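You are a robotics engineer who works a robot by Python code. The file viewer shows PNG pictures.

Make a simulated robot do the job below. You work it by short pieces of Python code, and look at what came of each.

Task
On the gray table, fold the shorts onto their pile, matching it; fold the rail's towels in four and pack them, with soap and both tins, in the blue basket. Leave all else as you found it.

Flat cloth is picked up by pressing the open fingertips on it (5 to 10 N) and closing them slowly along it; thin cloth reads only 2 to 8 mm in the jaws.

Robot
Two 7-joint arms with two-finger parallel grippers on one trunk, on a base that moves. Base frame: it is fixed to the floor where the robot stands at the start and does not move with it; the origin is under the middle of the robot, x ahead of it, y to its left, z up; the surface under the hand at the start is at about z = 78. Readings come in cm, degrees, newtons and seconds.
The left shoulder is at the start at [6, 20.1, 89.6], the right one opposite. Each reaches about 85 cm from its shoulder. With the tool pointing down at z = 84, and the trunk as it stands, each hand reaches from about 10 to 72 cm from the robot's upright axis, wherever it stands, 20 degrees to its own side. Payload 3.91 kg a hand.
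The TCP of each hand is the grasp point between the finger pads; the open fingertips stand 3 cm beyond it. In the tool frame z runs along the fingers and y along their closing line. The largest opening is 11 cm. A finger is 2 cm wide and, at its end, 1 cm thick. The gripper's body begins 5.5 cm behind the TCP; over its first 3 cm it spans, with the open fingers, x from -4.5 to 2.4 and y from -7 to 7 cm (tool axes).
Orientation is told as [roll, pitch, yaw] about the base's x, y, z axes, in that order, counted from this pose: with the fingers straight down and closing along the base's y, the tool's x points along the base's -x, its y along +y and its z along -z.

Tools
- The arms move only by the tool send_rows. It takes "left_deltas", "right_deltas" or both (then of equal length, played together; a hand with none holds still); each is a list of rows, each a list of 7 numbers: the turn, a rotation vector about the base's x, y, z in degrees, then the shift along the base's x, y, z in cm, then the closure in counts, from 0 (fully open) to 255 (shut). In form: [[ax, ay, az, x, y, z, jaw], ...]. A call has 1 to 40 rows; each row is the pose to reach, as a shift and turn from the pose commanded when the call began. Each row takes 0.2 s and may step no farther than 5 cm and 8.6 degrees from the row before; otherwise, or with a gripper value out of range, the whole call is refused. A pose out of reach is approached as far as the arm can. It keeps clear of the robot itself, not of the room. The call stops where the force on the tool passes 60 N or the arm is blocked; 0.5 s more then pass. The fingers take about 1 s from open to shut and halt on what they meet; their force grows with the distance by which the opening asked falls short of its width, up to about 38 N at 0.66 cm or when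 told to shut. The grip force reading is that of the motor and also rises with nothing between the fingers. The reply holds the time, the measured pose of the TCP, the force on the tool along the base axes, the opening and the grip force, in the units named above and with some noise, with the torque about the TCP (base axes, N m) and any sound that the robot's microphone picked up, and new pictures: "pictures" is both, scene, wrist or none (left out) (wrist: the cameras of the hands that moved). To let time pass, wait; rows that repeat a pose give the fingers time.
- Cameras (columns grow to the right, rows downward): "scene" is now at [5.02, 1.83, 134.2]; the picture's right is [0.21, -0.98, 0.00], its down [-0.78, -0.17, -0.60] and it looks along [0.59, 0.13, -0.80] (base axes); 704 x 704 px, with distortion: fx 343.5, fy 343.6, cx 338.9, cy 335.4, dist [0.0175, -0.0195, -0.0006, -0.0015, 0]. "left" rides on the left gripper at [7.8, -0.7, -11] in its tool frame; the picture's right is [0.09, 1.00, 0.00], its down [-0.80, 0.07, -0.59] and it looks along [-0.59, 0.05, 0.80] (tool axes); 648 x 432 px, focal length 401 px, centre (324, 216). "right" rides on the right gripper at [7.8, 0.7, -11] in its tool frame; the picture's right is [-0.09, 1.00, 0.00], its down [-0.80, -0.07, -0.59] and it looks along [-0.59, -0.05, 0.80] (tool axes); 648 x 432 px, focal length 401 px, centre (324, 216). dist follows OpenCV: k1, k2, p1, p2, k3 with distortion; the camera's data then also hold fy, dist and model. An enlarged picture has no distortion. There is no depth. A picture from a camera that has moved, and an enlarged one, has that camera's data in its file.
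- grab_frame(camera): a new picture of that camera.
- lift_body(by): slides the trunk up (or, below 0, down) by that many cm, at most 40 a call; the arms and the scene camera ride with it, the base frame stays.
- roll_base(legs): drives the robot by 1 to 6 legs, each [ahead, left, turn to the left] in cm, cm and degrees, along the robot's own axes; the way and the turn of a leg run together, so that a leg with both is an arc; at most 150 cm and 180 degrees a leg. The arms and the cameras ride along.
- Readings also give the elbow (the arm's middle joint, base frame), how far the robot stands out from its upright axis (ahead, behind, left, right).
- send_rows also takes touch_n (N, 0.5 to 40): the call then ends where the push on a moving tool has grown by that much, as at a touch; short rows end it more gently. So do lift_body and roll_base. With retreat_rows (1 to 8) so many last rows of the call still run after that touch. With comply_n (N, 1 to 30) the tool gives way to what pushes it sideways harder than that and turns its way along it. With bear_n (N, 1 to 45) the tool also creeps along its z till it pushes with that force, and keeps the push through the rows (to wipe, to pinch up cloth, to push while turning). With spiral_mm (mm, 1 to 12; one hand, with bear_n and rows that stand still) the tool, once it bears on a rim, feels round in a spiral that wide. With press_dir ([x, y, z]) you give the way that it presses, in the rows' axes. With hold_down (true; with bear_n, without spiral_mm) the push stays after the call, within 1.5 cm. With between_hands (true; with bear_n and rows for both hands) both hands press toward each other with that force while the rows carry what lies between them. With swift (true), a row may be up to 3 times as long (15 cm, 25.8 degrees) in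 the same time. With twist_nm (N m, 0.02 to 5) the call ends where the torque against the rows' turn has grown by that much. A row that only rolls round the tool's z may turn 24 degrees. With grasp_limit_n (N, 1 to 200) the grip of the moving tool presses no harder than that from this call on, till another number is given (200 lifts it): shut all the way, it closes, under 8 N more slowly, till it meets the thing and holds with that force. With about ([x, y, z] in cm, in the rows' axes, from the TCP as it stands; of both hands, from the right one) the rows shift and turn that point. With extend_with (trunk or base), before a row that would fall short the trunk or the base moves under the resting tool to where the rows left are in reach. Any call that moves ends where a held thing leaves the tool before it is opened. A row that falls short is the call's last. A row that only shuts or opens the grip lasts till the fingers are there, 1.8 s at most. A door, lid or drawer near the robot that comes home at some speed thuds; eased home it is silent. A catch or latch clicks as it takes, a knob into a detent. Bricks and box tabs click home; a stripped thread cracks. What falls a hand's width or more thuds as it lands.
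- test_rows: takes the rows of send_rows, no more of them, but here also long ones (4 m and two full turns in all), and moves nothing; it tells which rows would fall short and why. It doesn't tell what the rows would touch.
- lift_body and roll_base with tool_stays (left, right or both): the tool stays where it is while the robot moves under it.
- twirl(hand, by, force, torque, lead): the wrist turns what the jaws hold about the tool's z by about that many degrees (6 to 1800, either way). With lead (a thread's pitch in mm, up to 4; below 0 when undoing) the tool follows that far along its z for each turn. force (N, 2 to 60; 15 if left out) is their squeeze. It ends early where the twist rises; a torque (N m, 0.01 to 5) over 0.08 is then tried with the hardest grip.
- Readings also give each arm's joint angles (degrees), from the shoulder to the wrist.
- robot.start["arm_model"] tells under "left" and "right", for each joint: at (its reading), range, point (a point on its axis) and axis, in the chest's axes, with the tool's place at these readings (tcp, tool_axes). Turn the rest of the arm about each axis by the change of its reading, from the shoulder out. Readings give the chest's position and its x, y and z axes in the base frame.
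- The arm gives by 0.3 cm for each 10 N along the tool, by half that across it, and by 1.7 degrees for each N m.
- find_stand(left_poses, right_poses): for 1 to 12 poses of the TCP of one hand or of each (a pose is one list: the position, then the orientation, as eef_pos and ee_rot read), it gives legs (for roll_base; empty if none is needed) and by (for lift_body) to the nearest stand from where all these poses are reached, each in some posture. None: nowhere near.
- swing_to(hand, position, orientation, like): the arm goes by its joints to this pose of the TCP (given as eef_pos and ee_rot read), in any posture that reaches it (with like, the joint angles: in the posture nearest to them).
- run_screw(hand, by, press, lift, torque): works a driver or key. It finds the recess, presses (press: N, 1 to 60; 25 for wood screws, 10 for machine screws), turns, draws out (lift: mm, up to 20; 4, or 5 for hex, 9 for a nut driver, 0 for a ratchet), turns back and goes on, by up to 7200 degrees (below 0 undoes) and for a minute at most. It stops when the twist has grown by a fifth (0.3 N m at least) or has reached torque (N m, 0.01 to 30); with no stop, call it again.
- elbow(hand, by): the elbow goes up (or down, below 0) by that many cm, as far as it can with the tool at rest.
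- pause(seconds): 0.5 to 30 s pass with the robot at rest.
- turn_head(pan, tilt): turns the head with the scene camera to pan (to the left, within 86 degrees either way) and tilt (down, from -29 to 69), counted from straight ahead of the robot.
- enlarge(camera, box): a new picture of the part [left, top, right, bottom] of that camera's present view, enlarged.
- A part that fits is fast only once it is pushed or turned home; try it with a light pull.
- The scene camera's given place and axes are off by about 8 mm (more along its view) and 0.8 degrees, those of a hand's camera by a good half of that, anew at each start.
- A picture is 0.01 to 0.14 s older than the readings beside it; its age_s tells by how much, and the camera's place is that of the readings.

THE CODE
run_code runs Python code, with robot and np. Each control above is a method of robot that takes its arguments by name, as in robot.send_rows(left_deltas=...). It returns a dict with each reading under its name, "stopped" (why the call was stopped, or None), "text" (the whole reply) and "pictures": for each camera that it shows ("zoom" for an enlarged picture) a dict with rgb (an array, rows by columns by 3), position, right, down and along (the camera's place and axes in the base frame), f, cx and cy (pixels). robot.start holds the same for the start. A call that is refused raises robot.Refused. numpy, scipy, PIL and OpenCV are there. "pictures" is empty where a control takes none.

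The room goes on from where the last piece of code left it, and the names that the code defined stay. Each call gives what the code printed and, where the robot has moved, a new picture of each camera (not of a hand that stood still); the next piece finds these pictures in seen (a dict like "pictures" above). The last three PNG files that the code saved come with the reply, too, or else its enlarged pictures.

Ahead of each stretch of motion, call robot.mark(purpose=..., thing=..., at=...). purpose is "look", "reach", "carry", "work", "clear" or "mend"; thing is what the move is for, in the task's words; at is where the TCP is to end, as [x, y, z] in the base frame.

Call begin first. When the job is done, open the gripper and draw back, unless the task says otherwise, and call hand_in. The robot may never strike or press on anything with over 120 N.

Request:
begin()

```text
The code runs in /workdir/runs/start0.
clock: 0.0
left_eef_pos: [37.66, 44.71, 96.93]
left_ee_rot: [0.0, 0.0, 0.0]
left_contact_force: [0.0, 0.0, 0.0]
left_ft_torque: [0.0, 0.0, 0.0]
left_width: 11.0
left_finger_force: 0.0
left_joint angles: [18.3, 5.2, -5.2, 83.0, -18.0, 83.8, -22.8]
left_elbow: [8.9, 32.6, 120.9]
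right_eef_pos: [30.34, 5.91, 95.57]
right_ee_rot: [0.0, 0.0, 0.0]
right_contact_force: [0.0, 0.0, 0.0]
right_ft_torque: [0.0, 0.0, 0.0]
right_width: 11.0
right_finger_force: 0.1
right_joint angles: [-48.9, 24.3, 6.9, 94.2, -14.3, 78.8, 60.5]
right_elbow: [15.1, -20.9, 122.1]
trunk travel left (down, up): [-34.0, 25.0]
robot x, y, heading: [-0.0, 0.02, -0.2]
stands out: [43.0, 29.0, 52.0, 30.0]
chest position: [0.11, 0.09, 89.57]
chest axes: [[1.0, 0.0, -0.0012], [0.0, 1.0, -0.001], [0.0012, 0.001, 1.0]]
head pan, tilt: [12.2, 53.1]
at 0 s; pictures: scene, right, left
```

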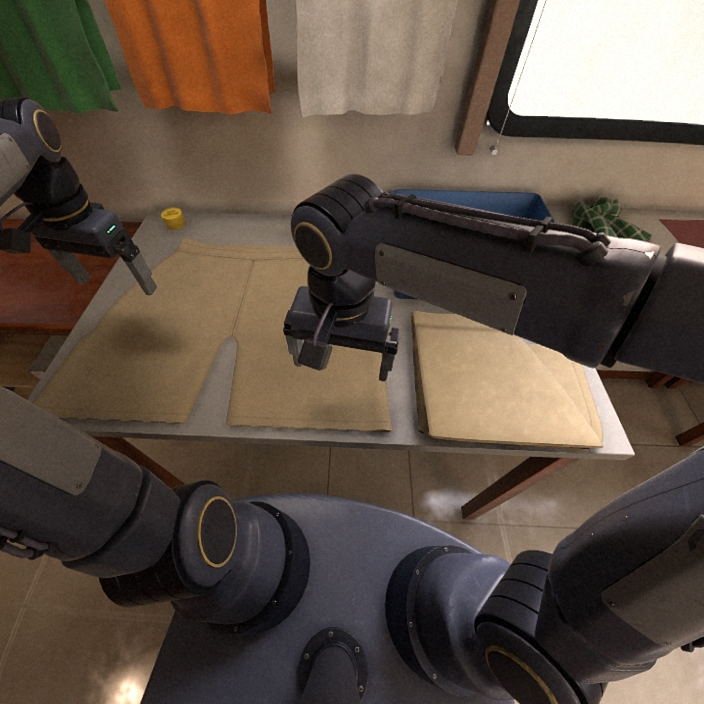

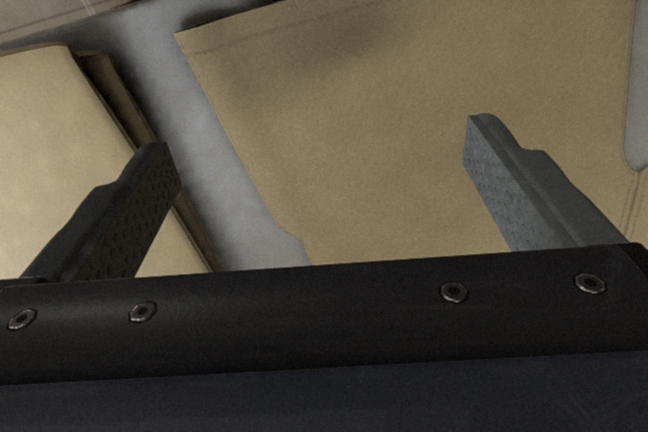

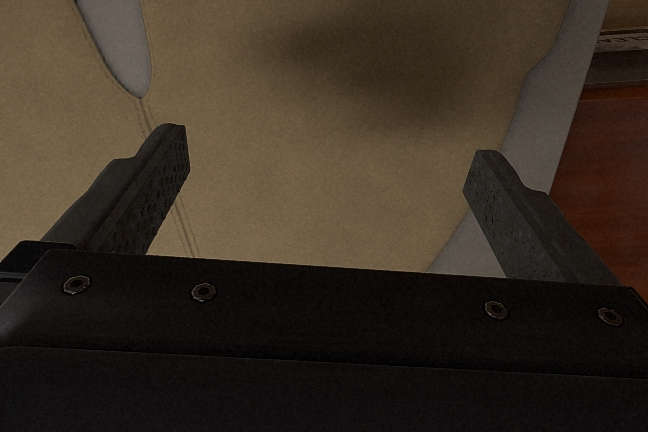

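```python
print(robot.start.keys())
for k,v in robot.start['pictures'].items():
    print(k, {a:(b if a!='rgb' else b.shape) for a,b in v.items()})
print(robot.start['arm_model'])
from PIL import Image
r1=robot.enlarge(camera='scene', box=[0,180,352,460])
r2=robot.enlarge(camera='scene', box=[352,160,704,480])
r3=robot.enlarge(camera='scene', box=[0,0,480,200])
print(r1['text'])
```

```text
dict_keys(['stopped', 'text', 'clock', 'left_eef_pos', 'left_ee_rot', 'left_contact_force', 'left_ft_torque', 'left_width', 'left_finger_force', 'left_joint angles', 'left_elbow', 'right_eef_pos', 'right_ee_rot', 'right_contact_force', 'right_ft_torque', 'right_width', 'right_finger_force', 'right_joint angles', 'right_elbow', 'trunk travel left (down, up)', 'robot x, y, heading', 'stands out', 'chest position', 'chest axes', 'head pan, tilt', 'pictures', 'arm_model'])
scene {'position': array([  5.02,   1.83, 134.2 ]), 'right': array([ 2.110e-01, -9.775e-01,  7.000e-04]), 'down': array([-0.7819, -0.1693, -0.6   ]), 'along': array([ 0.5866,  0.126 , -0.8   ]), 'f': 343.5, 'cx': 338.9, 'cy': 335.4, 'fy': 343.6, 'dist': array([ 0.0175, -0.0195, -0.0006, -0.0015,  0.    ]), 'model': 'radial', 'age_s': 0.111, 'rgb': (704, 704, 3)}
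right {'position': array([ 22.61,   6.6 , 106.62]), 'right': array([0.0884, 0.9961, 0.0011]), 'down': array([ 0.8013, -0.0717,  0.594 ]), 'along': array([ 0.5917, -0.0517, -0.8045]), 'f': 400.6, 'cx': 324.0, 'cy': 216.0, 'age_s': 0.112, 'rgb': (432, 648, 3)}
left {'position': array([ 29.81,  44.05, 107.97]), 'right': array([-8.800e-02,  9.961e-01, -3.000e-04]), 'down': array([0.8017, 0.071 , 0.5935]), 'along': array([ 0.5912,  0.052 , -0.8049]), 'f': 400.6, 'cx': 324.0, 'cy': 216.0, 'age_s': 0.109, 'rgb': (432, 648, 3)}
{'left': {'at': [18.33, 5.23, -5.19, 82.99, -17.96, 83.8, -22.77], 'range': [[-129.0, 129.0], [-84.0, 118.0], [-147.0, 147.0], [2.0, 152.0], [-164.0, 164.0], [-115.0, 115.0], [-172.0, 172.0]], 'point': [[5.91, 14.55, -15.07], [5.89, 20.05, 0.05], [6.76, 23.77, 9.44], [8.78, 32.47, 31.35], [17.93, 36.31, 30.3], [37.38, 44.48, 28.06], [37.4, 44.49, 21.06]], 'axis': [[-0.0011, 0.3419, 0.9397], [-0.3141, 0.8921, -0.325], [-0.0854, -0.3675, -0.9261], [-0.3984, 0.8646, -0.3063], [-0.9168, -0.3851, 0.1055], [-0.3872, 0.922, 0.0004], [-0.0022, -0.0013, 1.0]], 'slides': [False, False, False, False, False, False, False], 'tcp': [37.43, 44.51, 7.56], 'tool_axes': [[-1.0, -0.0001, -0.0022], [-0.0001, 1.0, 0.0013], [0.0022, 0.0013, -1.0]]}, 'right': {'at': [-48.93, 24.26, 6.87, 94.2, -14.28, 78.78, 60.51], 'range': [[-129.0, 129.0], [-84.0, 118.0], [-147.0, 147.0], [2.0, 152.0], [-164.0, 164.0], [-115.0, 115.0], [-172.0, 172.0]], 'point': [[5.91, -14.7, -15.1], [5.89, -20.23, 0.01], [8.62, -20.46, 9.77], [14.97, -21.0, 32.56], [19.8, -12.47, 30.65], [30.06, 5.66, 26.6], [30.08, 5.68, 19.6]], 'axis': [[0.0011, 0.3439, -0.939], [-0.7542, 0.6169, 0.225], [0.2687, -0.0226, 0.963], [-0.8205, 0.5183, 0.2412], [0.4835, 0.8543, -0.1909], [-0.8704, 0.4924, -0.0009], [0.0026, 0.0028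, -1.0]], 'slides': [False, False, False, False, False, False, False], 'tcp': [30.11, 5.71, 6.1], 'tool_axes': [[-1.0, 0.0002, -0.0026], [0.0002, 1.0, 0.0027], [0.0026, 0.0028, -1.0]]}}
2.00 times; it has an f, cx and cy of its own
at 0 s; pictures: 002_zoom.png, 003_zoom.png, 004_zoom.png
```

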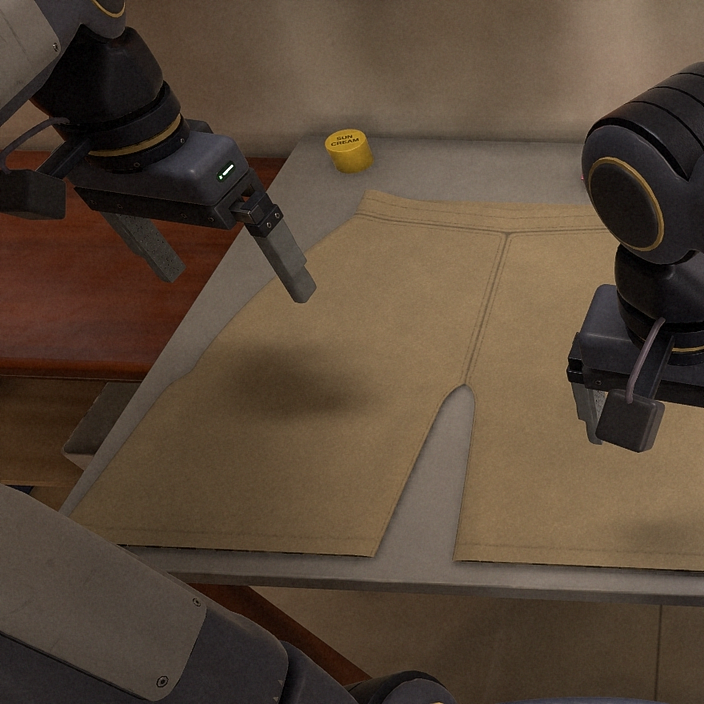

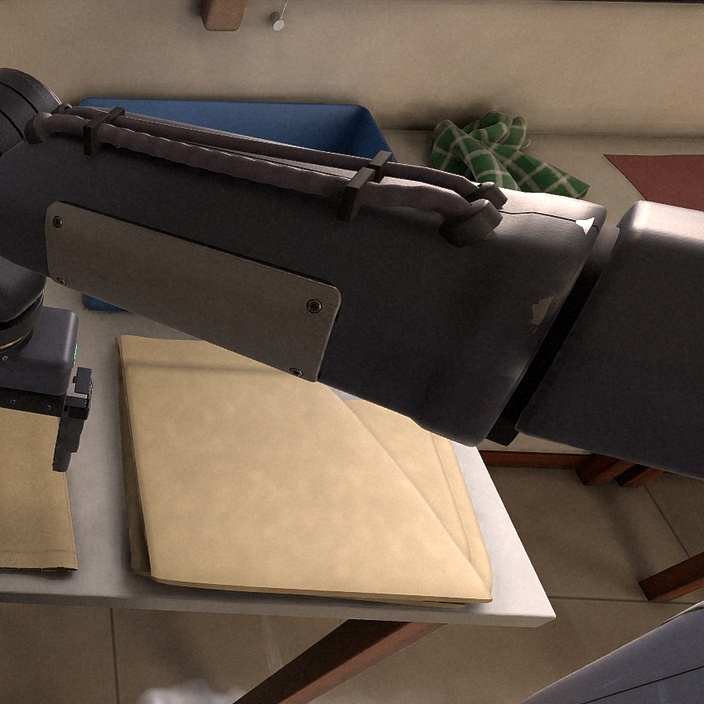

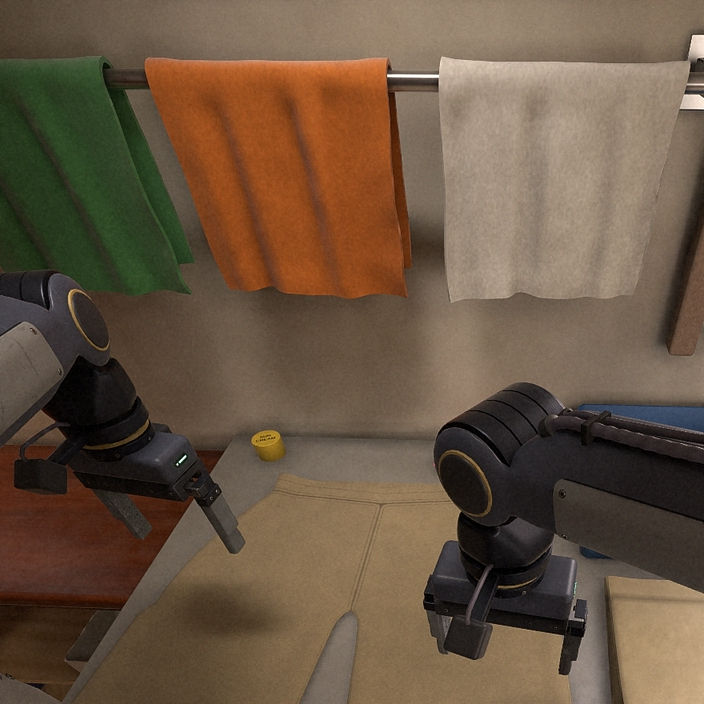

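```python
import cv2, json
from PIL import Image, ImageDraw
np.set_printoptions(precision=2, suppress=True, linewidth=160)
def ray(p,u,v):
    if 'dist' in p and p.get('dist') is not None and np.any(np.array(p['dist'])!=0):
        K=np.array([[p['f'],0,p['cx']],[0,p.get('fy',p['f']),p['cy']],[0,0,1.]])
        xy=cv2.undistortPoints(np.array([[[u,v]]],float),K,np.array(p['dist'],float))[0,0]
    else:
        xy=[(u-p['cx'])/p['f'],(v-p['cy'])/p.get('fy',p['f'])]
    d=np.array(p['along'])+xy[0]*np.array(p['right'])+xy[1]*np.array(p['down'])
    return np.array(p['position'],float), d/np.linalg.norm(d)
def onz(p,u,v,z):
    o,d=ray(p,u,v); return o+d*(z-o[2])/d[2]
def onx(p,u,v,x):
    o,d=ray(p,u,v); return o+d*(x-o[0])/d[0]
def proj(p,P):
    P=np.atleast_2d(np.array(P,float))-p['position']
    c=np.stack([P@p['right'],P@p['down'],P@p['along']],1)
    K=np.array([[p['f'],0,p['cx']],[0,p.get('fy',p['f']),p['cy']],[0,0,1.]])
    dist=np.array(p['dist'],float) if p.get('dist') is not None else np.zeros(5)
    uv,_=cv2.projectPoints(c,np.zeros(3),np.zeros(3),K,dist)
    return uv[:,0]
def tri(obs):
    A=np.zeros((3,3));b=np.zeros(3)
    for p,u,v in obs:
        o,d=ray(p,u,v);M=np.eye(3)-np.outer(d,d);A+=M;b+=M@o
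    X=np.linalg.solve(A,b)
    res=[np.linalg.norm(np.cross(X-ray(p,u,v)[0],ray(p,u,v)[1])) for p,u,v in obs]
    return X,res
def ortho(p,z,xr,yr,s=8,name=None,grid=5):
    # top view: up = +x, left = +y
    xs=np.arange(xr[1],xr[0],-1/s); ys=np.arange(yr[1],yr[0],-1/s)
    X,Y=np.meshgrid(xs,ys,indexing='ij')
    P=np.stack([X.ravel(),Y.ravel(),np.full(X.size,z)],1)-p['position']
    c=np.stack([P@p['right'],P@p['down'],P@p['along']],1)
    x=c[:,0]/c[:,2];y=c[:,1]/c[:,2]
    if p.get('dist') is not None:
        k1,k2,p1,p2,k3=p['dist'];r2=x*x+y*y
        rad=1+k1*r2+k2*r2**2+k3*r2**3
        x,y=x*rad+2*p1*x*y+p2*(r2+2*x*x), y*rad+p1*(r2+2*y*y)+2*p2*x*y
        bad=(r2>2.4)
    else: bad=np.zeros(len(x),bool)
    u=x*p['f']+p['cx'];v=y*p.get('fy',p['f'])+p['cy']
    u[(c[:,2]<=0)|bad]=-10
    im=cv2.remap(np.ascontiguousarray(p['rgb']),u.reshape(X.shape).astype(np.float32),v.reshape(X.shape).astype(np.float32),cv2.INTER_CUBIC)
    if name is None: return im
    I=Image.fromarray(im).convert('RGB');D=ImageDraw.Draw(I,'RGBA')
    if grid:
        for gx in np.arange(np.ceil(xr[0]/grid)*grid,xr[1],grid):
            r=(xr[1]-gx)*s;D.line([(0,r),(I.width,r)],fill=(255,255,255,60 if gx%10 else 100));D.text((2,r-11),'%d'%gx,fill=(0,255,255,255))
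        for gy in np.arange(np.ceil(yr[0]/grid)*grid,yr[1],grid):
            cc=(yr[1]-gy)*s;D.line([(cc,0),(cc,I.height)],fill=(255,255,255,60 if gy%10 else 100));D.text((cc+2,2),'%d'%gy,fill=(0,255,255,255))
    I.save(name);return im
S0=robot.start['pictures']['scene']
Z0=[r1['pictures']['zoom'],r2['pictures']['zoom'],r3['pictures']['zoom']]
robot.mark(purpose='look',thing="the rail's towels",at=[37.66,44.71,96.93])
r=robot.turn_head(pan=25,tilt=25)
print(r['text'])
S1=r['pictures']['scene']
ortho(S0,78,(10,85),(-50,80),s=8,name='o.png')
```

```text
clock: 1.3
left_eef_pos: [37.68, 44.69, 96.93]
left_ee_rot: [-0.1, 0.1, 0.0]
left_contact_force: [0.2, 0.0, 0.0]
left_ft_torque: [0.0, 0.02, 0.0]
left_width: 11.0
left_finger_force: 0.1
left_joint angles: [18.3, 5.3, -5.2, 82.9, -17.9, 83.9, -22.8]
left_elbow: [9.0, 32.6, 120.9]
right_eef_pos: [30.36, 5.89, 95.61]
right_ee_rot: [0.0, 0.0, 0.0]
right_contact_force: [-0.1, -0.1, -0.2]
right_ft_torque: [0.01, -0.01, 0.0]
right_width: 11.0
right_finger_force: 0.0
right_joint angles: [-48.9, 24.3, 6.9, 94.1, -14.3, 78.9, 60.5]
right_elbow: [15.1, -20.9, 122.1]
trunk travel left (down, up): [-34.0, 25.0]
robot x, y, heading: [-0.0, 0.02, -0.2]
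stands out: [43.0, 29.0, 52.0, 30.0]
chest position: [0.11, 0.09, 89.57]
chest axes: [[1.0, 0.0, -0.0012], [0.0, 1.0, -0.001], [0.0012, 0.001, 1.0]]
head pan, tilt: [24.9, 25.1]
at 1 s; pictures: scene, o.png
```

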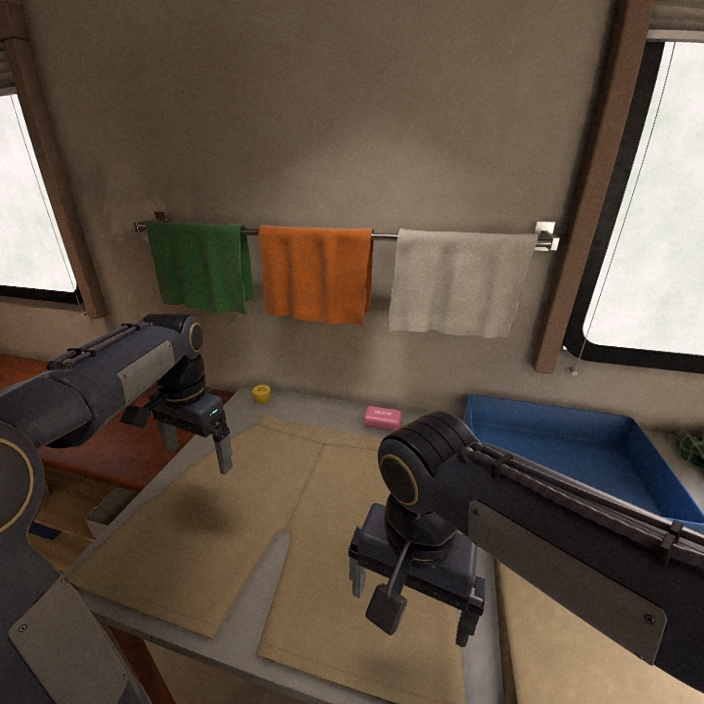

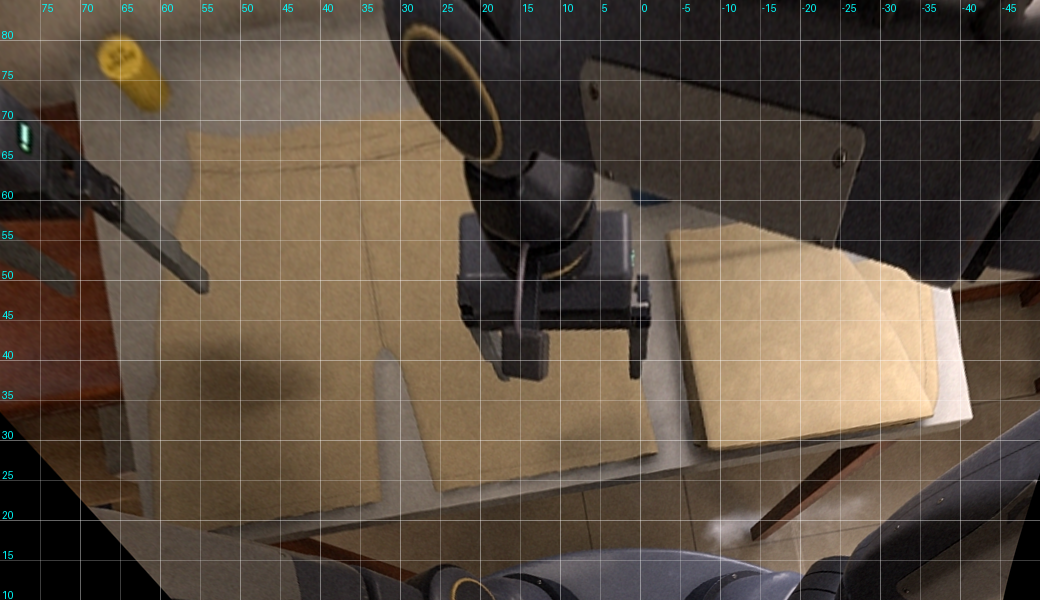

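```python
a=robot.enlarge(camera='scene', box=[120,180,380,360])['pictures']['zoom']
b=robot.enlarge(camera='scene', box=[340,190,580,360])['pictures']['zoom']
c=robot.enlarge(camera='scene', box=[230,340,480,480])['pictures']['zoom']
Z1=[a,b,c]
print(S1['position'],S1['along'])
```

```text
[  6.38   4.43 138.73] [ 0.82  0.38 -0.43]
at 1 s; pictures: 007_zoom.png, 008_zoom.png, 009_zoom.png
```

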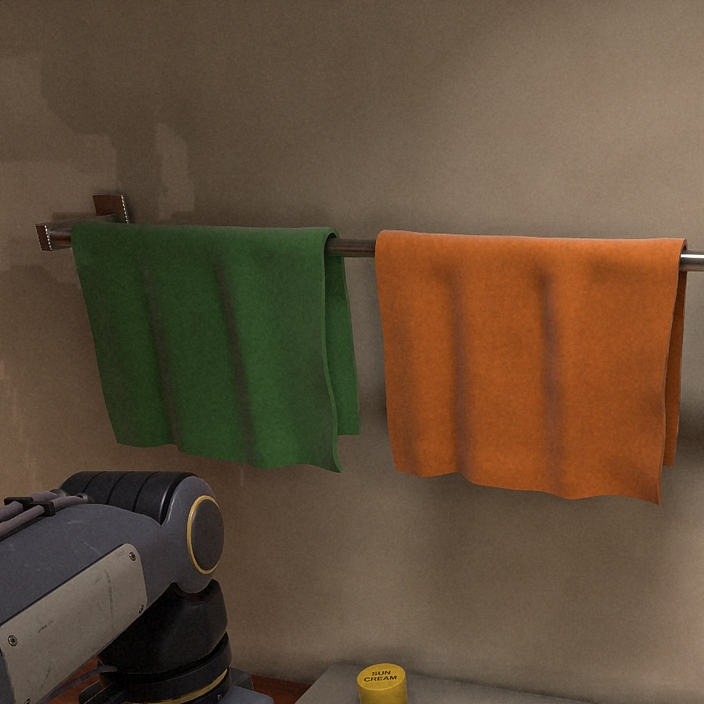

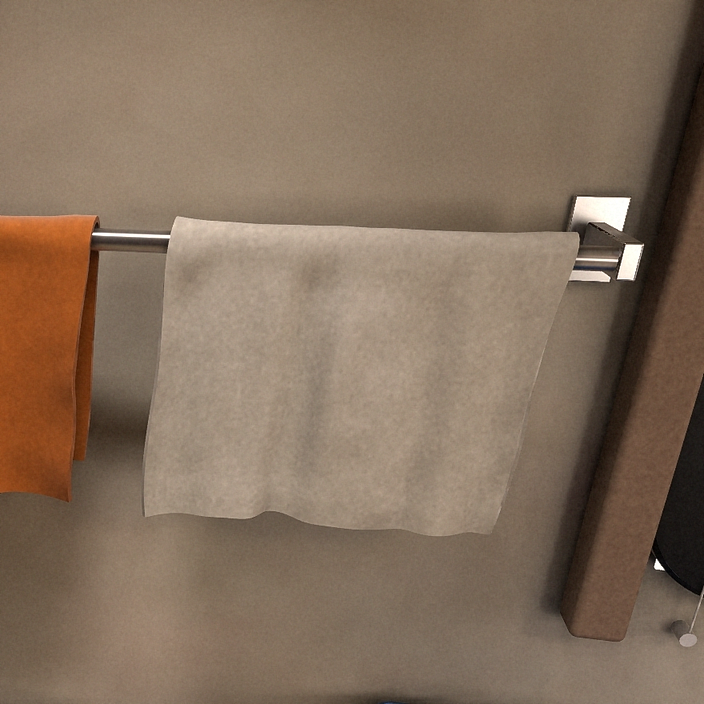

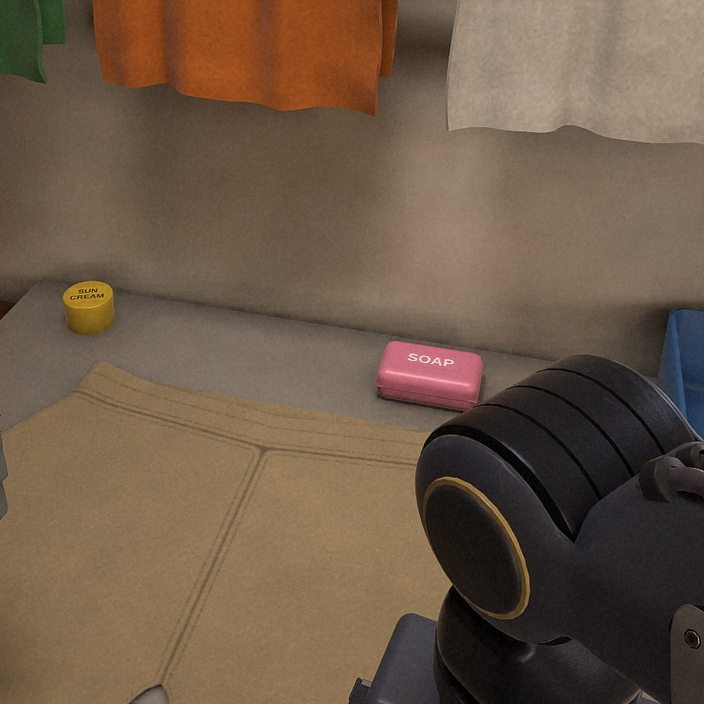

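```python
robot.mark(purpose='look',thing="the pile of shorts",at=[30.34,5.91,95.57])
r=robot.turn_head(pan=-10,tilt=55)
S2=r['pictures']['scene']
print(proj(S2,[[29,-8,80],[33,-36,80],[56,-3,80],[58,-32,80]]))
uv=proj(S2,[[29,-8,80],[33,-36,80],[56,-3,80],[58,-32,80]])
x0,y0=uv.min(0)-25;x1,y1=uv.max(0)+25
P1=robot.enlarge(camera='scene', box=[int(x0),int(y0),int(x1),int(y1)])['pictures']['zoom']
P2=robot.enlarge(camera='right', box=[0,20,260,280])['pictures']['zoom']
```

```text
[[353.37 397.4 ]
 [497.71 353.74]
 [305.51 285.98]
 [432.79 263.22]]
at 3 s; pictures: scene, 011_zoom.png, 012_zoom.png
```

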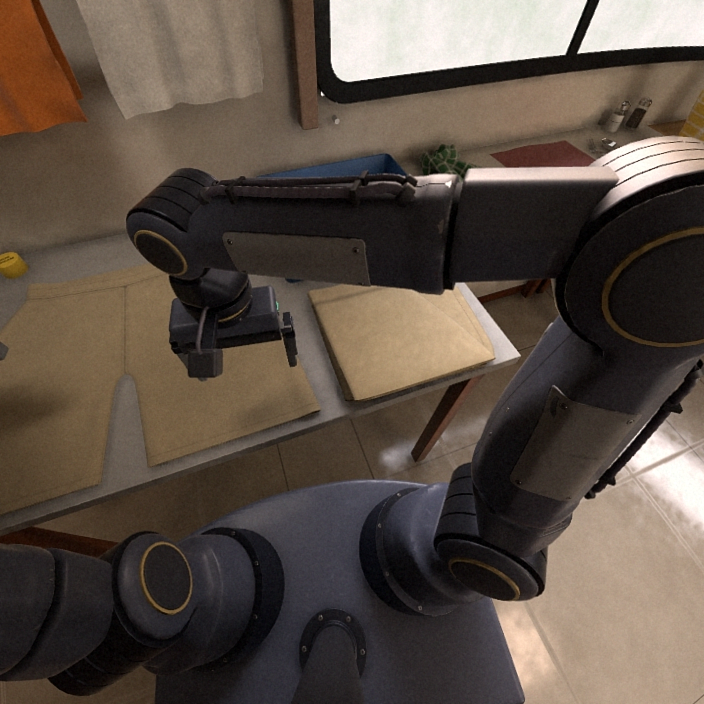

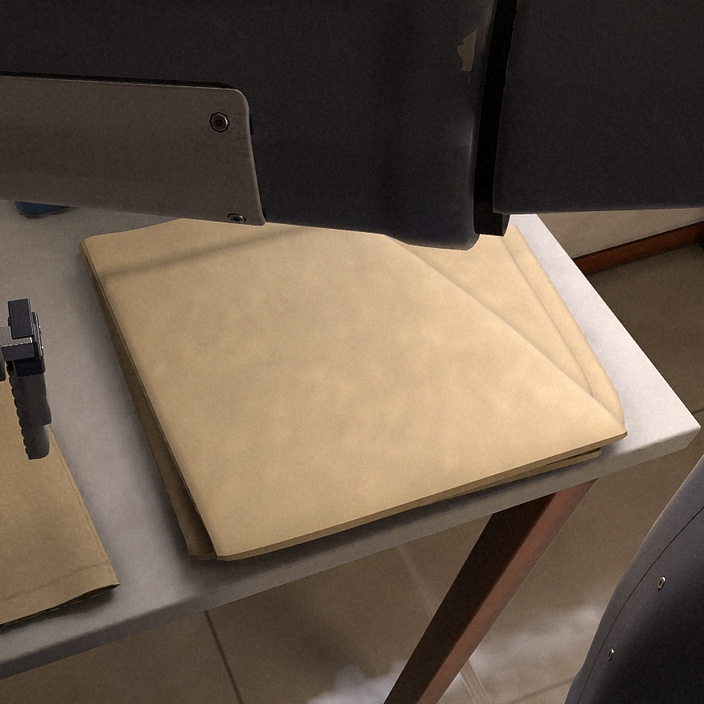

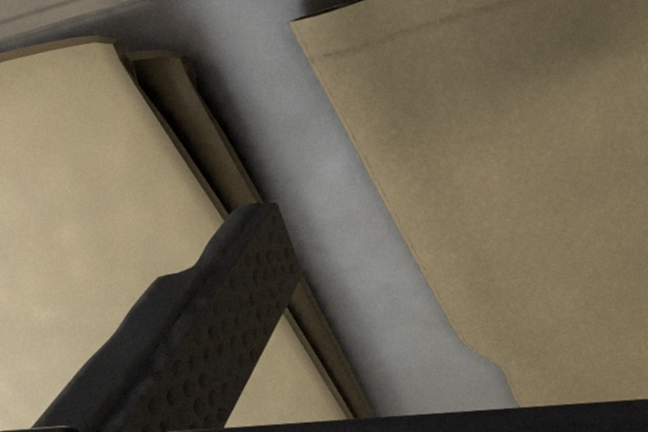

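```python
WR=robot.start['pictures']['right'];WL=robot.start['pictures']['left']
print('hem R',tri([(Z0[1],78,570),(WR,174,33)]))
print('crotch',tri([(Z0[0],466,384),(WL,140,98),(WR,638,171)]))
print('crotch wrists',tri([(WL,140,98),(WR,638,171)]))
print('pile near-left',tri([(P1,222,553),(P2,112,43)]))
print('pile2 near-left',tri([(P1,190,553),(P2,180,57)]))
# rail
print('white TL',tri([(Z0[2],441,59),(Z1[1],176,217)]))
print('white TR',tri([(Z0[2],690,63),(Z1[1],579,234)]))
print('white BL',tri([(Z0[2],450,302),(Z1[1],145,516)]))
print('white BR',tri([(Z0[2],634,294),(Z1[1],492,533)]))
print('orange BR',tri([(Z0[2],407,297),(Z1[0],659,504)]))
print('green BR',tri([(Z0[2],191,293),(Z1[0],341,472)]))
print('table FR',onz(Z0[1],555,616,78),onz(P1,699,428,78))
print('table FL edge',onz(Z0[0],120,566,78),onz(Z0[0],700,594,78))
print('table back',onz(Z0[0],301,138,78),onz(Z0[0],580,143,78),onz(Z1[2],35,281,78),onz(Z1[2],545,360,78))
print('left edge',onz(Z0[0],60,512,78),onz(Z0[0],301,138,78))
for n,uv in dict(wl=(370,190),wb=(356,213),hip=(178,378),hemLo=(62,513),hemLi=(374,555),crotch=(466,384),hemRi=(454,559),wc=(507,235)).items(): print(n,onz(Z0[0],*uv,78.3))
print('hemRo',onz(Z0[1],78,570,78.3))
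ortho(S1,78,(10,100),(-50,80),s=8,name='o.png')
```

```text
hem R (array([26.83, -2.19, 82.04]), [np.float64(0.220426254267486), np.float64(0.22042625426747953)])
crotch (array([41.56, 31.26, 78.08]), [np.float64(0.4781355885529957), np.float64(0.3399437960933194), np.float64(0.3805840879999421)])
crotch wrists (array([41.74, 31.01, 77.84]), [np.float64(0.217370708052477), np.float64(0.21737070805246944)])
pile near-left (array([26.96, -7.92, 83.49]), [np.float64(0.09822647588301547), np.float64(0.09822647588300652)])
pile2 near-left (array([27.72, -6.32, 82.58]), [np.float64(0.039351389294359114), np.float64(0.039351389294360294)])
white TL (array([ 82.45,  25.24, 127.76]), [np.float64(0.15549897907822297), np.float64(0.15549897907822735)])
white TR (array([ 87.28,  -1.6 , 127.6 ]), [np.float64(0.19278885640083804), np.float64(0.19278885640085264)])
white BL (array([ 76.35,  24.35, 105.97]), [np.float64(0.20009981300497612), np.float64(0.20009981300496466)])
white BR (array([ 84.39,  -0.36, 106.  ]), [np.float64(0.1936874036278373), np.float64(0.19368740362783365)])
orange BR (array([ 76.87,  30.84, 105.84]), [np.float64(0.12440283379402763), np.float64(0.12440283379402195)])
green BR (array([ 69.59,  59.5 , 106.68]), [np.float64(0.07438623835497513), np.float64(0.07438623835499454)])
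table FR [ 32.74 -41.49  78.  ] [ 32.78 -41.32  78.  ]
table FL edge [17.06 53.01 78.  ] [25.13  4.22 78.  ]
table back [76.83 71.1  78.  ] [83.96 32.68 78.  ] [77.14 71.06 78.  ] [87.27 15.76 78.  ]
left edge [20.33 61.73 78.  ] [76.83 71.1  78.  ]
wl [67.95 55.95 78.3 ]
wb [63.39 55.5  78.3 ]
hip [35.76 60.71 78.3 ]
hemLo [20.21 61.16 78.3 ]
hemLi [22.45 32.16 78.3 ]
crotch [41.27 31.62 78.3 ]
hemRi [23.56 25.32 78.3 ]
wc [63.51 35.6  78.3 ]
hemRo [28.19 -2.34 78.3 ]
at 3 s; pictures: o.png
```

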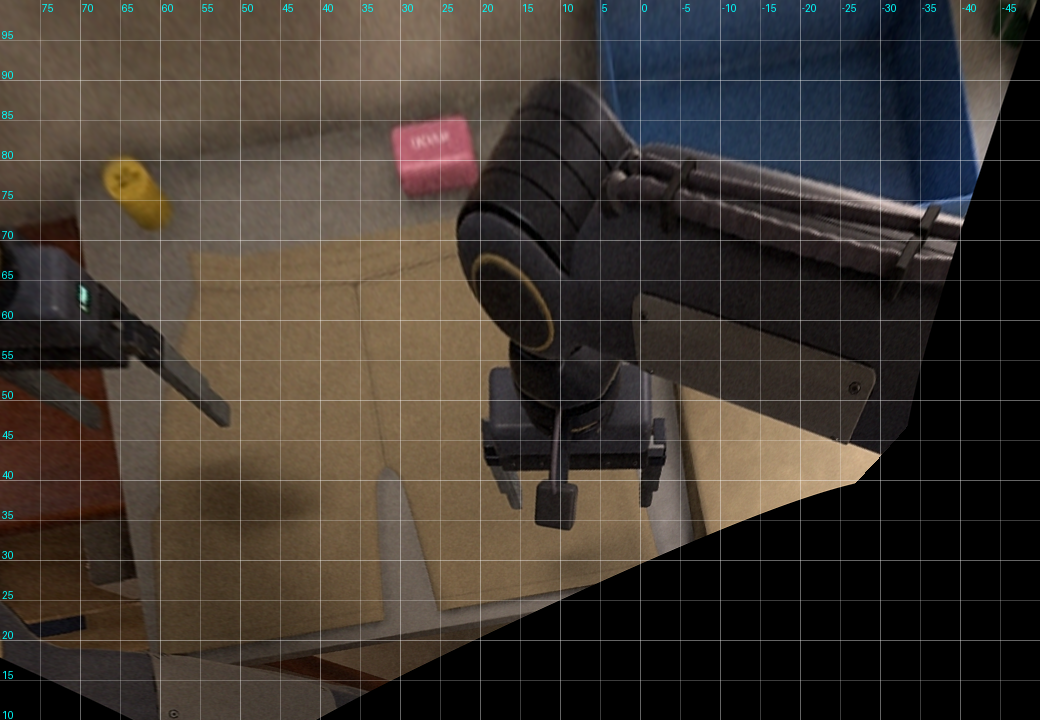

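```python
from scipy.spatial.transform import Rotation as Rot
from scipy.optimize import least_squares
TH=np.radians(9.4)
RT=Rot.from_euler('z',TH).as_matrix()
def W(u,v,z): return RT@np.array([u,v,z],float)
def T(P): return RT.T@np.array(P,float)
print('leg foot R',T(onz(S0,465,517,0)),T(onz(S2,414,461,0)))
for z in (70,75,80): print(z,'chest front',onz(S0,300,494,z),onz(S2,365,480,z),'right side',onz(S2,522,700,z),onz(S2,492,600,z),'left',onz(S0,143,700,z),onz(S0,172,610,z))
print(tri([(S0,333,633),(S2,337,614)]))
AM=robot.start['arm_model']
def fk(h,q):
    m=AM[h];R=np.eye(3);t=np.zeros(3);pts=[];axs=[]
    for i in range(7):
        a=np.array(m['axis'][i]);a=a/np.linalg.norm(a);p=np.array(m['point'][i])
        pts.append(R@p+t);axs.append(R@a)
        Ri=Rot.from_rotvec(a*np.radians(q[i]-m['at'][i])).as_matrix()
        t=R@(p-Ri@p)+t;R=R@Ri
    return R@np.array(m['tcp'])+t, R@np.array(m['tool_axes']).T, np.array(pts), np.array(axs)
p,R,pts,_=fk('left',AM['left']['at']);print(np.linalg.norm(pts[3]-pts[1]),np.linalg.norm(pts[5]-pts[3]),np.linalg.norm(p-pts[5]))
a=robot.enlarge(camera='scene', box=[0,440,352,704])
def orthoT(p,z,ur,vr,s=8,name='o.png',grid=5,gain=1.0):
    q=dict(p)
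    for k in ('position','right','down','along'): q[k]=T(p[k])
    if gain!=1: q['rgb']=np.clip(p['rgb'].astype(float)*gain,0,255).astype(np.uint8)
    return ortho(q,z,ur,vr,s=s,name=name,grid=grid)
_=orthoT(S2,78,(0,100),(-70,70),s=7)
_=orthoT(S0,0,(-20,100),(-70,110),s=5,name='o2.png',grid=10,gain=1.5)
```

```text
leg foot R [ 28.75 -42.14   0.  ] [ 28.95 -40.88   0.  ]
70 chest front [17.12 11.26 70.  ] [17.73 -8.2  70.  ] right side [-13.   -22.77  70.  ] [ -1.91 -23.13  70.  ] left [-11.83  24.34  70.  ] [-2.02 25.11 70.  ]
75 chest front [16.17 10.53 75.  ] [16.73 -7.66 75.  ] right side [-11.6  -21.09  75.  ] [ -1.38 -21.41  75.  ] left [-10.52  22.59  75.  ] [-1.47 23.29 75.  ]
80 chest front [15.23  9.79 80.  ] [15.72 -7.11 80.  ] right side [-10.21 -19.4   80.  ] [ -0.85 -19.7   80.  ] left [-9.21 20.84 80.  ] [-0.92 21.48 80.  ]
(array([ -6.57,   1.18, -32.02]), [np.float64(0.20089856458597993), np.float64(0.20089856458598032)])
33.79790673991512 31.193335826743507 20.50008292666154
at 3 s; pictures: o.png, o2.png
```

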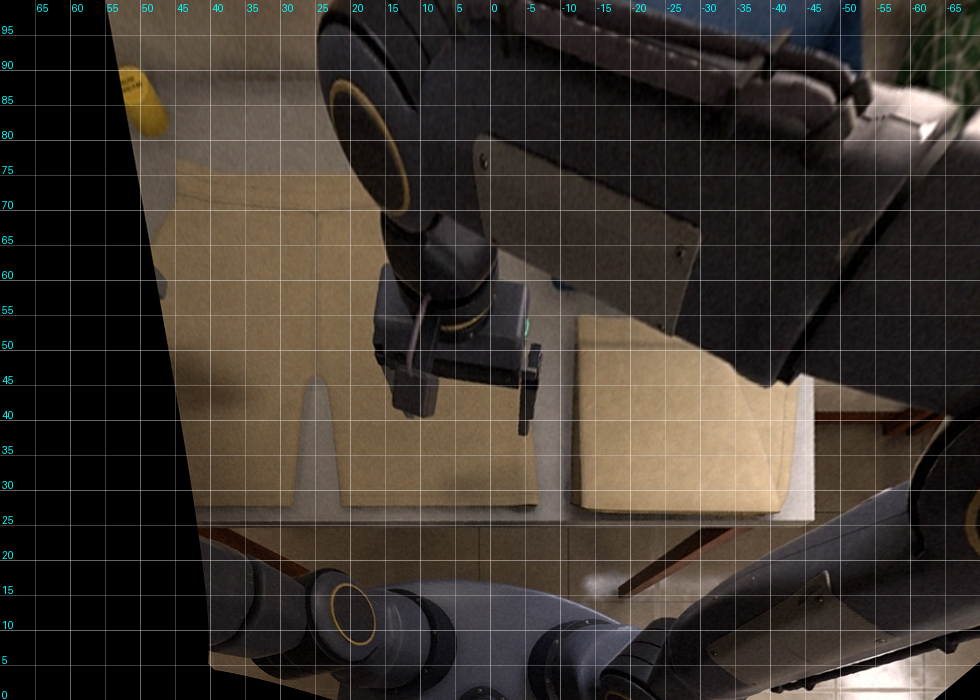

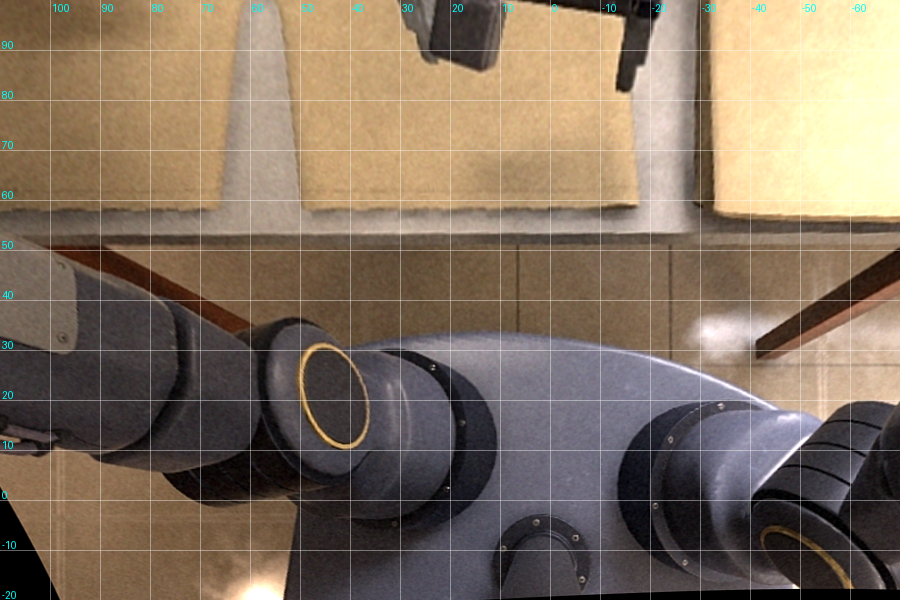

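```python
R_DOWN=np.diag([-1.,1,-1])
def rv(ax,deg): 
    ax=np.array(ax,float);return Rot.from_rotvec(ax/np.linalg.norm(ax)*np.radians(deg)).as_matrix()
def Rz(d): return rv([0,0,1],d)
def Rx(d): return rv([1,0,0],d)
def Ry(d): return rv([0,1,0],d)
def rpy2R(e): return Rot.from_euler('xyz',e,degrees=True).as_matrix()@R_DOWN
def R2rpy(R): return Rot.from_matrix(R@R_DOWN.T).as_euler('xyz',degrees=True)
def segd(a,b,c,d):
    u=b-a;v=d-c;w=a-c;A=u@u;B=u@v;C=v@v;D=u@w;E=v@w;den=A*C-B*B
    s=np.clip((B*E-C*D)/den,0,1) if den>1e-9 else 0
    t=np.clip((B*s+E)/max(C,1e-9),0,1);s=np.clip((B*t-D)/max(A,1e-9),0,1)
    return np.linalg.norm(a+s*u-c-t*v)
L1,L2,L3=33.8,31.2,20.5
def shoulder(h,st):
    u,v,hd,dz=st;return np.array([u,v,89.6+dz])+Rz(hd)@np.array([6,20.1 if h=='left' else -20.1,0])
def armcaps(h,st,p,R,sw):
    S=shoulder(h,st);Wr=p-R[:,2]*L3;d=np.linalg.norm(Wr-S)
    if d>63.5: return None,d
    n=(Wr-S)/d;a=(L1**2-L2**2+d*d)/(2*d);r=np.sqrt(max(L1**2-a*a,0))
    up=np.array([0,0,1.])-n*n[2];up/=np.linalg.norm(up);sd=np.cross(up,n)*(1 if h=='left' else -1)
    E=S+a*n+r*(np.cos(np.radians(sw))*up+np.sin(np.radians(sw))*sd)
    b=p-R[:,2]*8
    return [(S-[0,0,14],S,8),(S,E,6.5),(E,Wr,5.5),(Wr,b,5),(b-R[:,1]*4.5,b+R[:,1]*4.5,3.5),(b,p-R[:,2]*11+R[:,0]*7.8,2.5),(b,p+R[:,2]*2,2)],d
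def clear(st,pl,Rl,pr,Rr,sws=(0,30,60)):
    best=-99
    for a in sws:
        cl,dl=armcaps('left',st,pl,Rl,a)
        if cl is None: return -dl
        for b in sws:
            cr,dr=armcaps('right',st,pr,Rr,b)
            if cr is None: return -dr
            m=min(segd(x[0],x[1],y[0],y[1])-x[2]-y[2] for i,x in enumerate(cl) for j,y in enumerate(cr) if i+j>0)
            best=max(best,m)
    return best
VC=24.6
def arcp(P,a,k=1): r=P[1]-VC;return np.array([P[0],VC+r*np.cos(np.radians(a)),81+k*r*np.sin(np.radians(a))])
A=(68,43);B=(34,52.5)
import itertools,time
t0=time.time()
for far in ('left','right'):
  for a in (0,45,90,135,180):
    res=[]
    for hd in ((-40,-25,-10) if far=='left' else (10,25,40)):
      for v in range(-25,61,10):
        for dz in (10,25):
          u=3 if abs(hd)<20 else (1 if abs(hd)<30 else -1)
          if np.hypot(29-u,50-v)<33: continue
          st=(u,v,hd,dz)
          pf=arcp(A,a,.9);pn=arcp(B,a,.9)
          Rv=Rz(0)@R_DOWN
          c=clear(st,pf,Rv,pn,Rv,(0,50)) if far=='left' else clear(st,pn,Rv,pf,Rv,(0,50))
          res.append((round(c,1),st))
    res.sort(reverse=True);print(far,a,[(float(c),s) for c,s in res if c>0][:12])
print(time.time()-t0)
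```

```text
left 0 []
left 45 []
left 90 [(8.9, (-1, 35, -40, 25)), (7.2, (-1, 35, -40, 10)), (6.4, (3, 25, -10, 25)), (5.6, (1, 25, -25, 25)), (3.6, (1, 25, -25, 10)), (3.4, (3, 25, -10, 10)), (3.4, (-1, 25, -40, 25)), (2.3, (3, 15, -10, 25)), (1.9, (-1, 25, -40, 10)), (0.7, (1, 15, -25, 25))]
left 135 [(18.8, (-1, 35, -40, 25)), (18.2, (1, 25, -25, 25)), (18.2, (-1, 25, -40, 25)), (15.7, (-1, 25, -40, 10)), (15.6, (1, 25, -25, 10)), (15.0, (3, 15, -10, 25)), (14.7, (1, 15, -25, 25)), (12.4, (-1, 15, -40, 25)), (12.2, (1, 15, -25, 10)), (12.1, (3, 15, -10, 10)), (10.2, (-1, 15, -40, 10)), (10.1, (3, 5, -10, 25))]
left 180 [(20.4, (1, 15, -25, 25)), (20.4, (-1, 25, -40, 25)), (20.4, (-1, 25, -40, 10)), (20.4, (-1, 15, -40, 25)), (20.3, (1, 15, -25, 10)), (19.4, (1, 25, -25, 10)), (18.9, (-1, 15, -40, 10)), (18.4, (3, 15, -10, 10)), (18.2, (3, 5, -10, 25)), (18.0, (3, 15, -10, 25)), (17.1, (1, 5, -25, 25)), (16.3, (3, 5, -10, 10))]
right 0 [(20.4, (-1, 35, 40, 25)), (20.4, (-1, 25, 40, 25)), (20.4, (-1, 25, 40, 10)), (19.6, (1, 25, 25, 10)), (18.4, (-1, 35, 40, 10))]
right 45 [(18.9, (-1, 15, 40, 25)), (18.3, (1, 25, 25, 25)), (17.8, (-1, 25, 40, 25)), (16.8, (-1, 15, 40, 10)), (15.6, (1, 25, 25, 10)), (15.3, (-1, 25, 40, 10)), (11.8, (-1, 35, 40, 25)), (9.7, (-1, 35, 40, 10))]
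right 90 [(12.6, (-1, 5, 40, 25)), (9.9, (1, 15, 25, 25)), (9.4, (-1, 5, 40, 10)), (8.6, (3, 15, 10, 25)), (8.4, (-1, 15, 40, 25)), (7.3, (1, 15, 25, 10)), (6.8, (-1, 15, 40, 10)), (6.1, (3, 25, 10, 25)), (5.2, (1, 25, 25, 25)), (3.2, (3, 25, 10, 10)), (3.2, (1, 25, 25, 10)), (3.0, (-1, 25, 40, 25))]
right 135 [(6.2, (-1, -5, 40, 25)), (6.1, (1, -5, 25, 25)), (3.6, (-1, -5, 40, 10)), (2.9, (1, 5, 25, 25)), (2.7, (3, 5, 10, 25)), (1.0, (-1, 5, 40, 25)), (0.5, (1, 5, 25, 10))]
right 180 [(7.9, (-1, -15, 40, 25)), (6.7, (-1, -5, 40, 25)), (6.6, (1, -5, 25, 25)), (5.4, (-1, -15, 40, 10)), (4.5, (1, 5, 25, 25)), (3.9, (3, 5, 10, 25)), (2.9, (-1, 5, 40, 25)), (2.8, (1, -5, 25, 10)), (1.9, (3, 15, 10, 25)), (1.6, (-1, -5, 40, 10)), (1.5, (1, 15, 25, 25)), (1.0, (3, -5, 10, 10))]
0.6344835758209229
at 3 s; pictures: none, as the robot has not moved
```

```python
last=r
def upd(r):
    global last
    last=r;return r
def show(r,keys=('eef_pos','ee_rot','contact_force','width','finger_force','joint angles')):
    print('t',r['clock'],'stopped:',r['stopped'],'base',r['robot x, y, heading'],'-> T',T([*r['robot x, y, heading'][:2],0])[:2],round(r['robot x, y, heading'][2]-9.4,1),'chest z',r['chest position'][2],'out',r['stands out'])
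    for h in ('left','right'):
        R=RT.T@rpy2R(r[h+'_ee_rot'])
        print(' ',h,'T',T(r[h+'_eef_pos']),'rpyT',R2rpy(R).round(1),'F',T(r[h+'_contact_force']).round(1),'w',r[h+'_width'],'g',r[h+'_finger_force'],'q',r[h+'_joint angles'])
    known=('clock','left_','right_','trunk travel','robot x','stands out','chest ','head pan','at ')
    ex=[l for l in r['text'].split('\n') if not l.startswith(known)]
    if ex: print('  NOTE:',ex)
def leg_to(u,v,hd,r=None):
    r=r or last
    x,y,h=r['robot x, y, heading'];g=W(u,v,0)[:2]-np.array([x,y]);dh=hd+9.4-h
    d=Rz(-h)[:2,:2]@g
    a=np.radians(dh)
    if abs(a)>1e-4:
        M=np.array([[np.sin(a),-(1-np.cos(a))],[1-np.cos(a),np.sin(a)]])/a
        d=np.linalg.solve(M,d)
    return [float(d[0]),float(d[1]),float(dh)]
lg=leg_to(0,21,25);print(lg)
robot.mark(purpose='reach',thing='the shorts',at=list(W(34,52.5,81)))
r=upd(robot.lift_body(by=21,tool_stays='both'));show(r)
S3=robot.grab_frame(camera='scene')['pictures']['scene']
Image.fromarray(S3['rgb']).save('s3.png')
```

```text
[2.850951756627319, 21.110847895753054, 34.6]
t 6.3 stopped: None base [-0.0, 0.02, -0.2] -> T [0.   0.02] -9.6 chest z 110.48 out [43.0, 29.0, 52.0, 30.0]
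  left T [44.47 37.96 96.82] rpyT [-0.1  0.1 -9.4] F [0.1 0.1 0.5] w 11.0 g 0.1 q [25.7, 20.0, -9.2, 103.0, -18.3, 47.3, -22.8]
  right T [30.87  0.9  95.47] rpyT [ 0.   0.1 -9.4] F [-0.  -0.1  0.1] w 11.0 g 0.0 q [-46.3, 42.8, 1.3, 113.2, -22.0, 41.2, 66.2]
at 6 s; pictures: scene, s3.png
```

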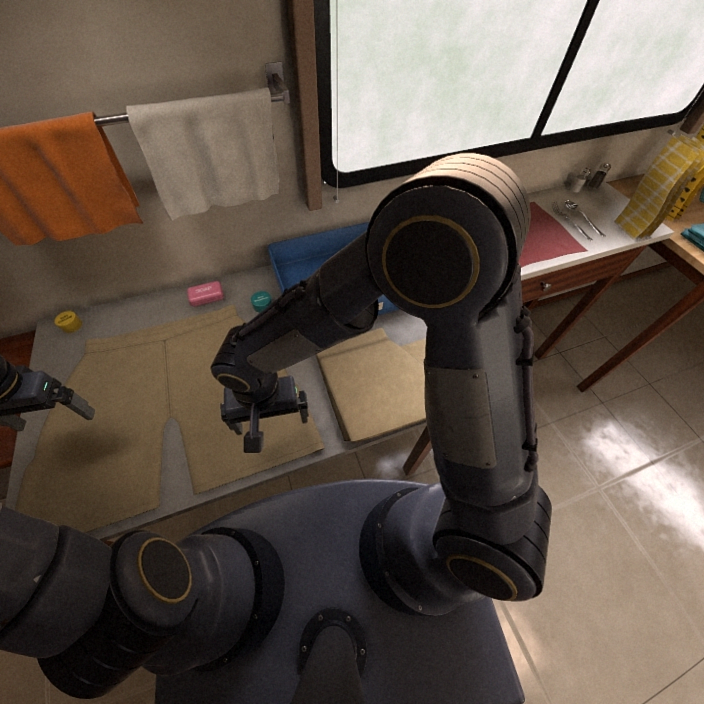

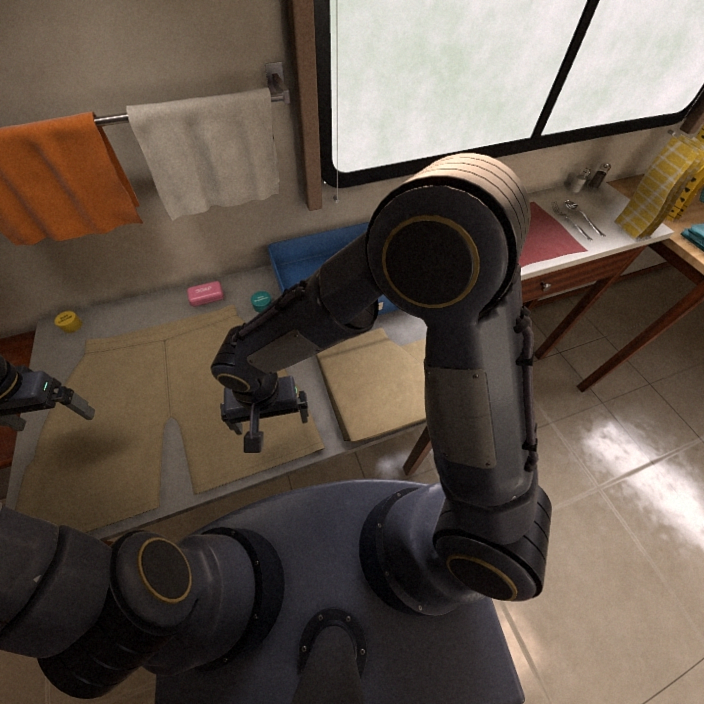

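```python
Z3a=robot.enlarge(camera='scene', box=[170,215,400,345])['pictures']['zoom']
Z3b=robot.enlarge(camera='scene', box=[305,315,440,450])['pictures']['zoom']
Z3c=robot.enlarge(camera='scene', box=[0,40,310,260])['pictures']['zoom']
Z3d=robot.enlarge(camera='scene', box=[0,290,340,560])['pictures']['zoom']
Image.fromarray(Z3a['rgb']).save('a.png');Image.fromarray(Z3b['rgb']).save('b.png')
lg=leg_to(-0.3,21,0.4);print(lg)
r=upd(robot.roll_base(legs=[lg,[0,0,24.6]]));show(r)
S4=r['pictures']['scene']
_=orthoT(Z3d,78.2,(20,90),(-15,65),s=11)
```

```text
[-1.9874061648976233, 20.91490282251035, 10.0]
t 9.3 stopped: None base [-3.94, 20.59, 34.3] -> T [-0.52 20.96] 24.9 chest z 110.48 out [43.0, 29.0, 52.0, 30.0]
  left T [15.13 77.19 96.91] rpyT [-0.1  0.  24.8] F [0.1 0.2 0.3] w 11.0 g 0.0 q [25.6, 19.8, -9.2, 103.0, -18.3, 47.4, -22.8]
  right T [24.78 38.93 95.56] rpyT [-0.   0.1 24.8] F [ 0.2 -0.4  0.7] w 11.0 g 0.2 q [-46.2, 42.7, 1.4, 113.0, -22.0, 41.4, 66.1]
at 9 s; pictures: scene, right, left, a.png, b.png, o.png
```

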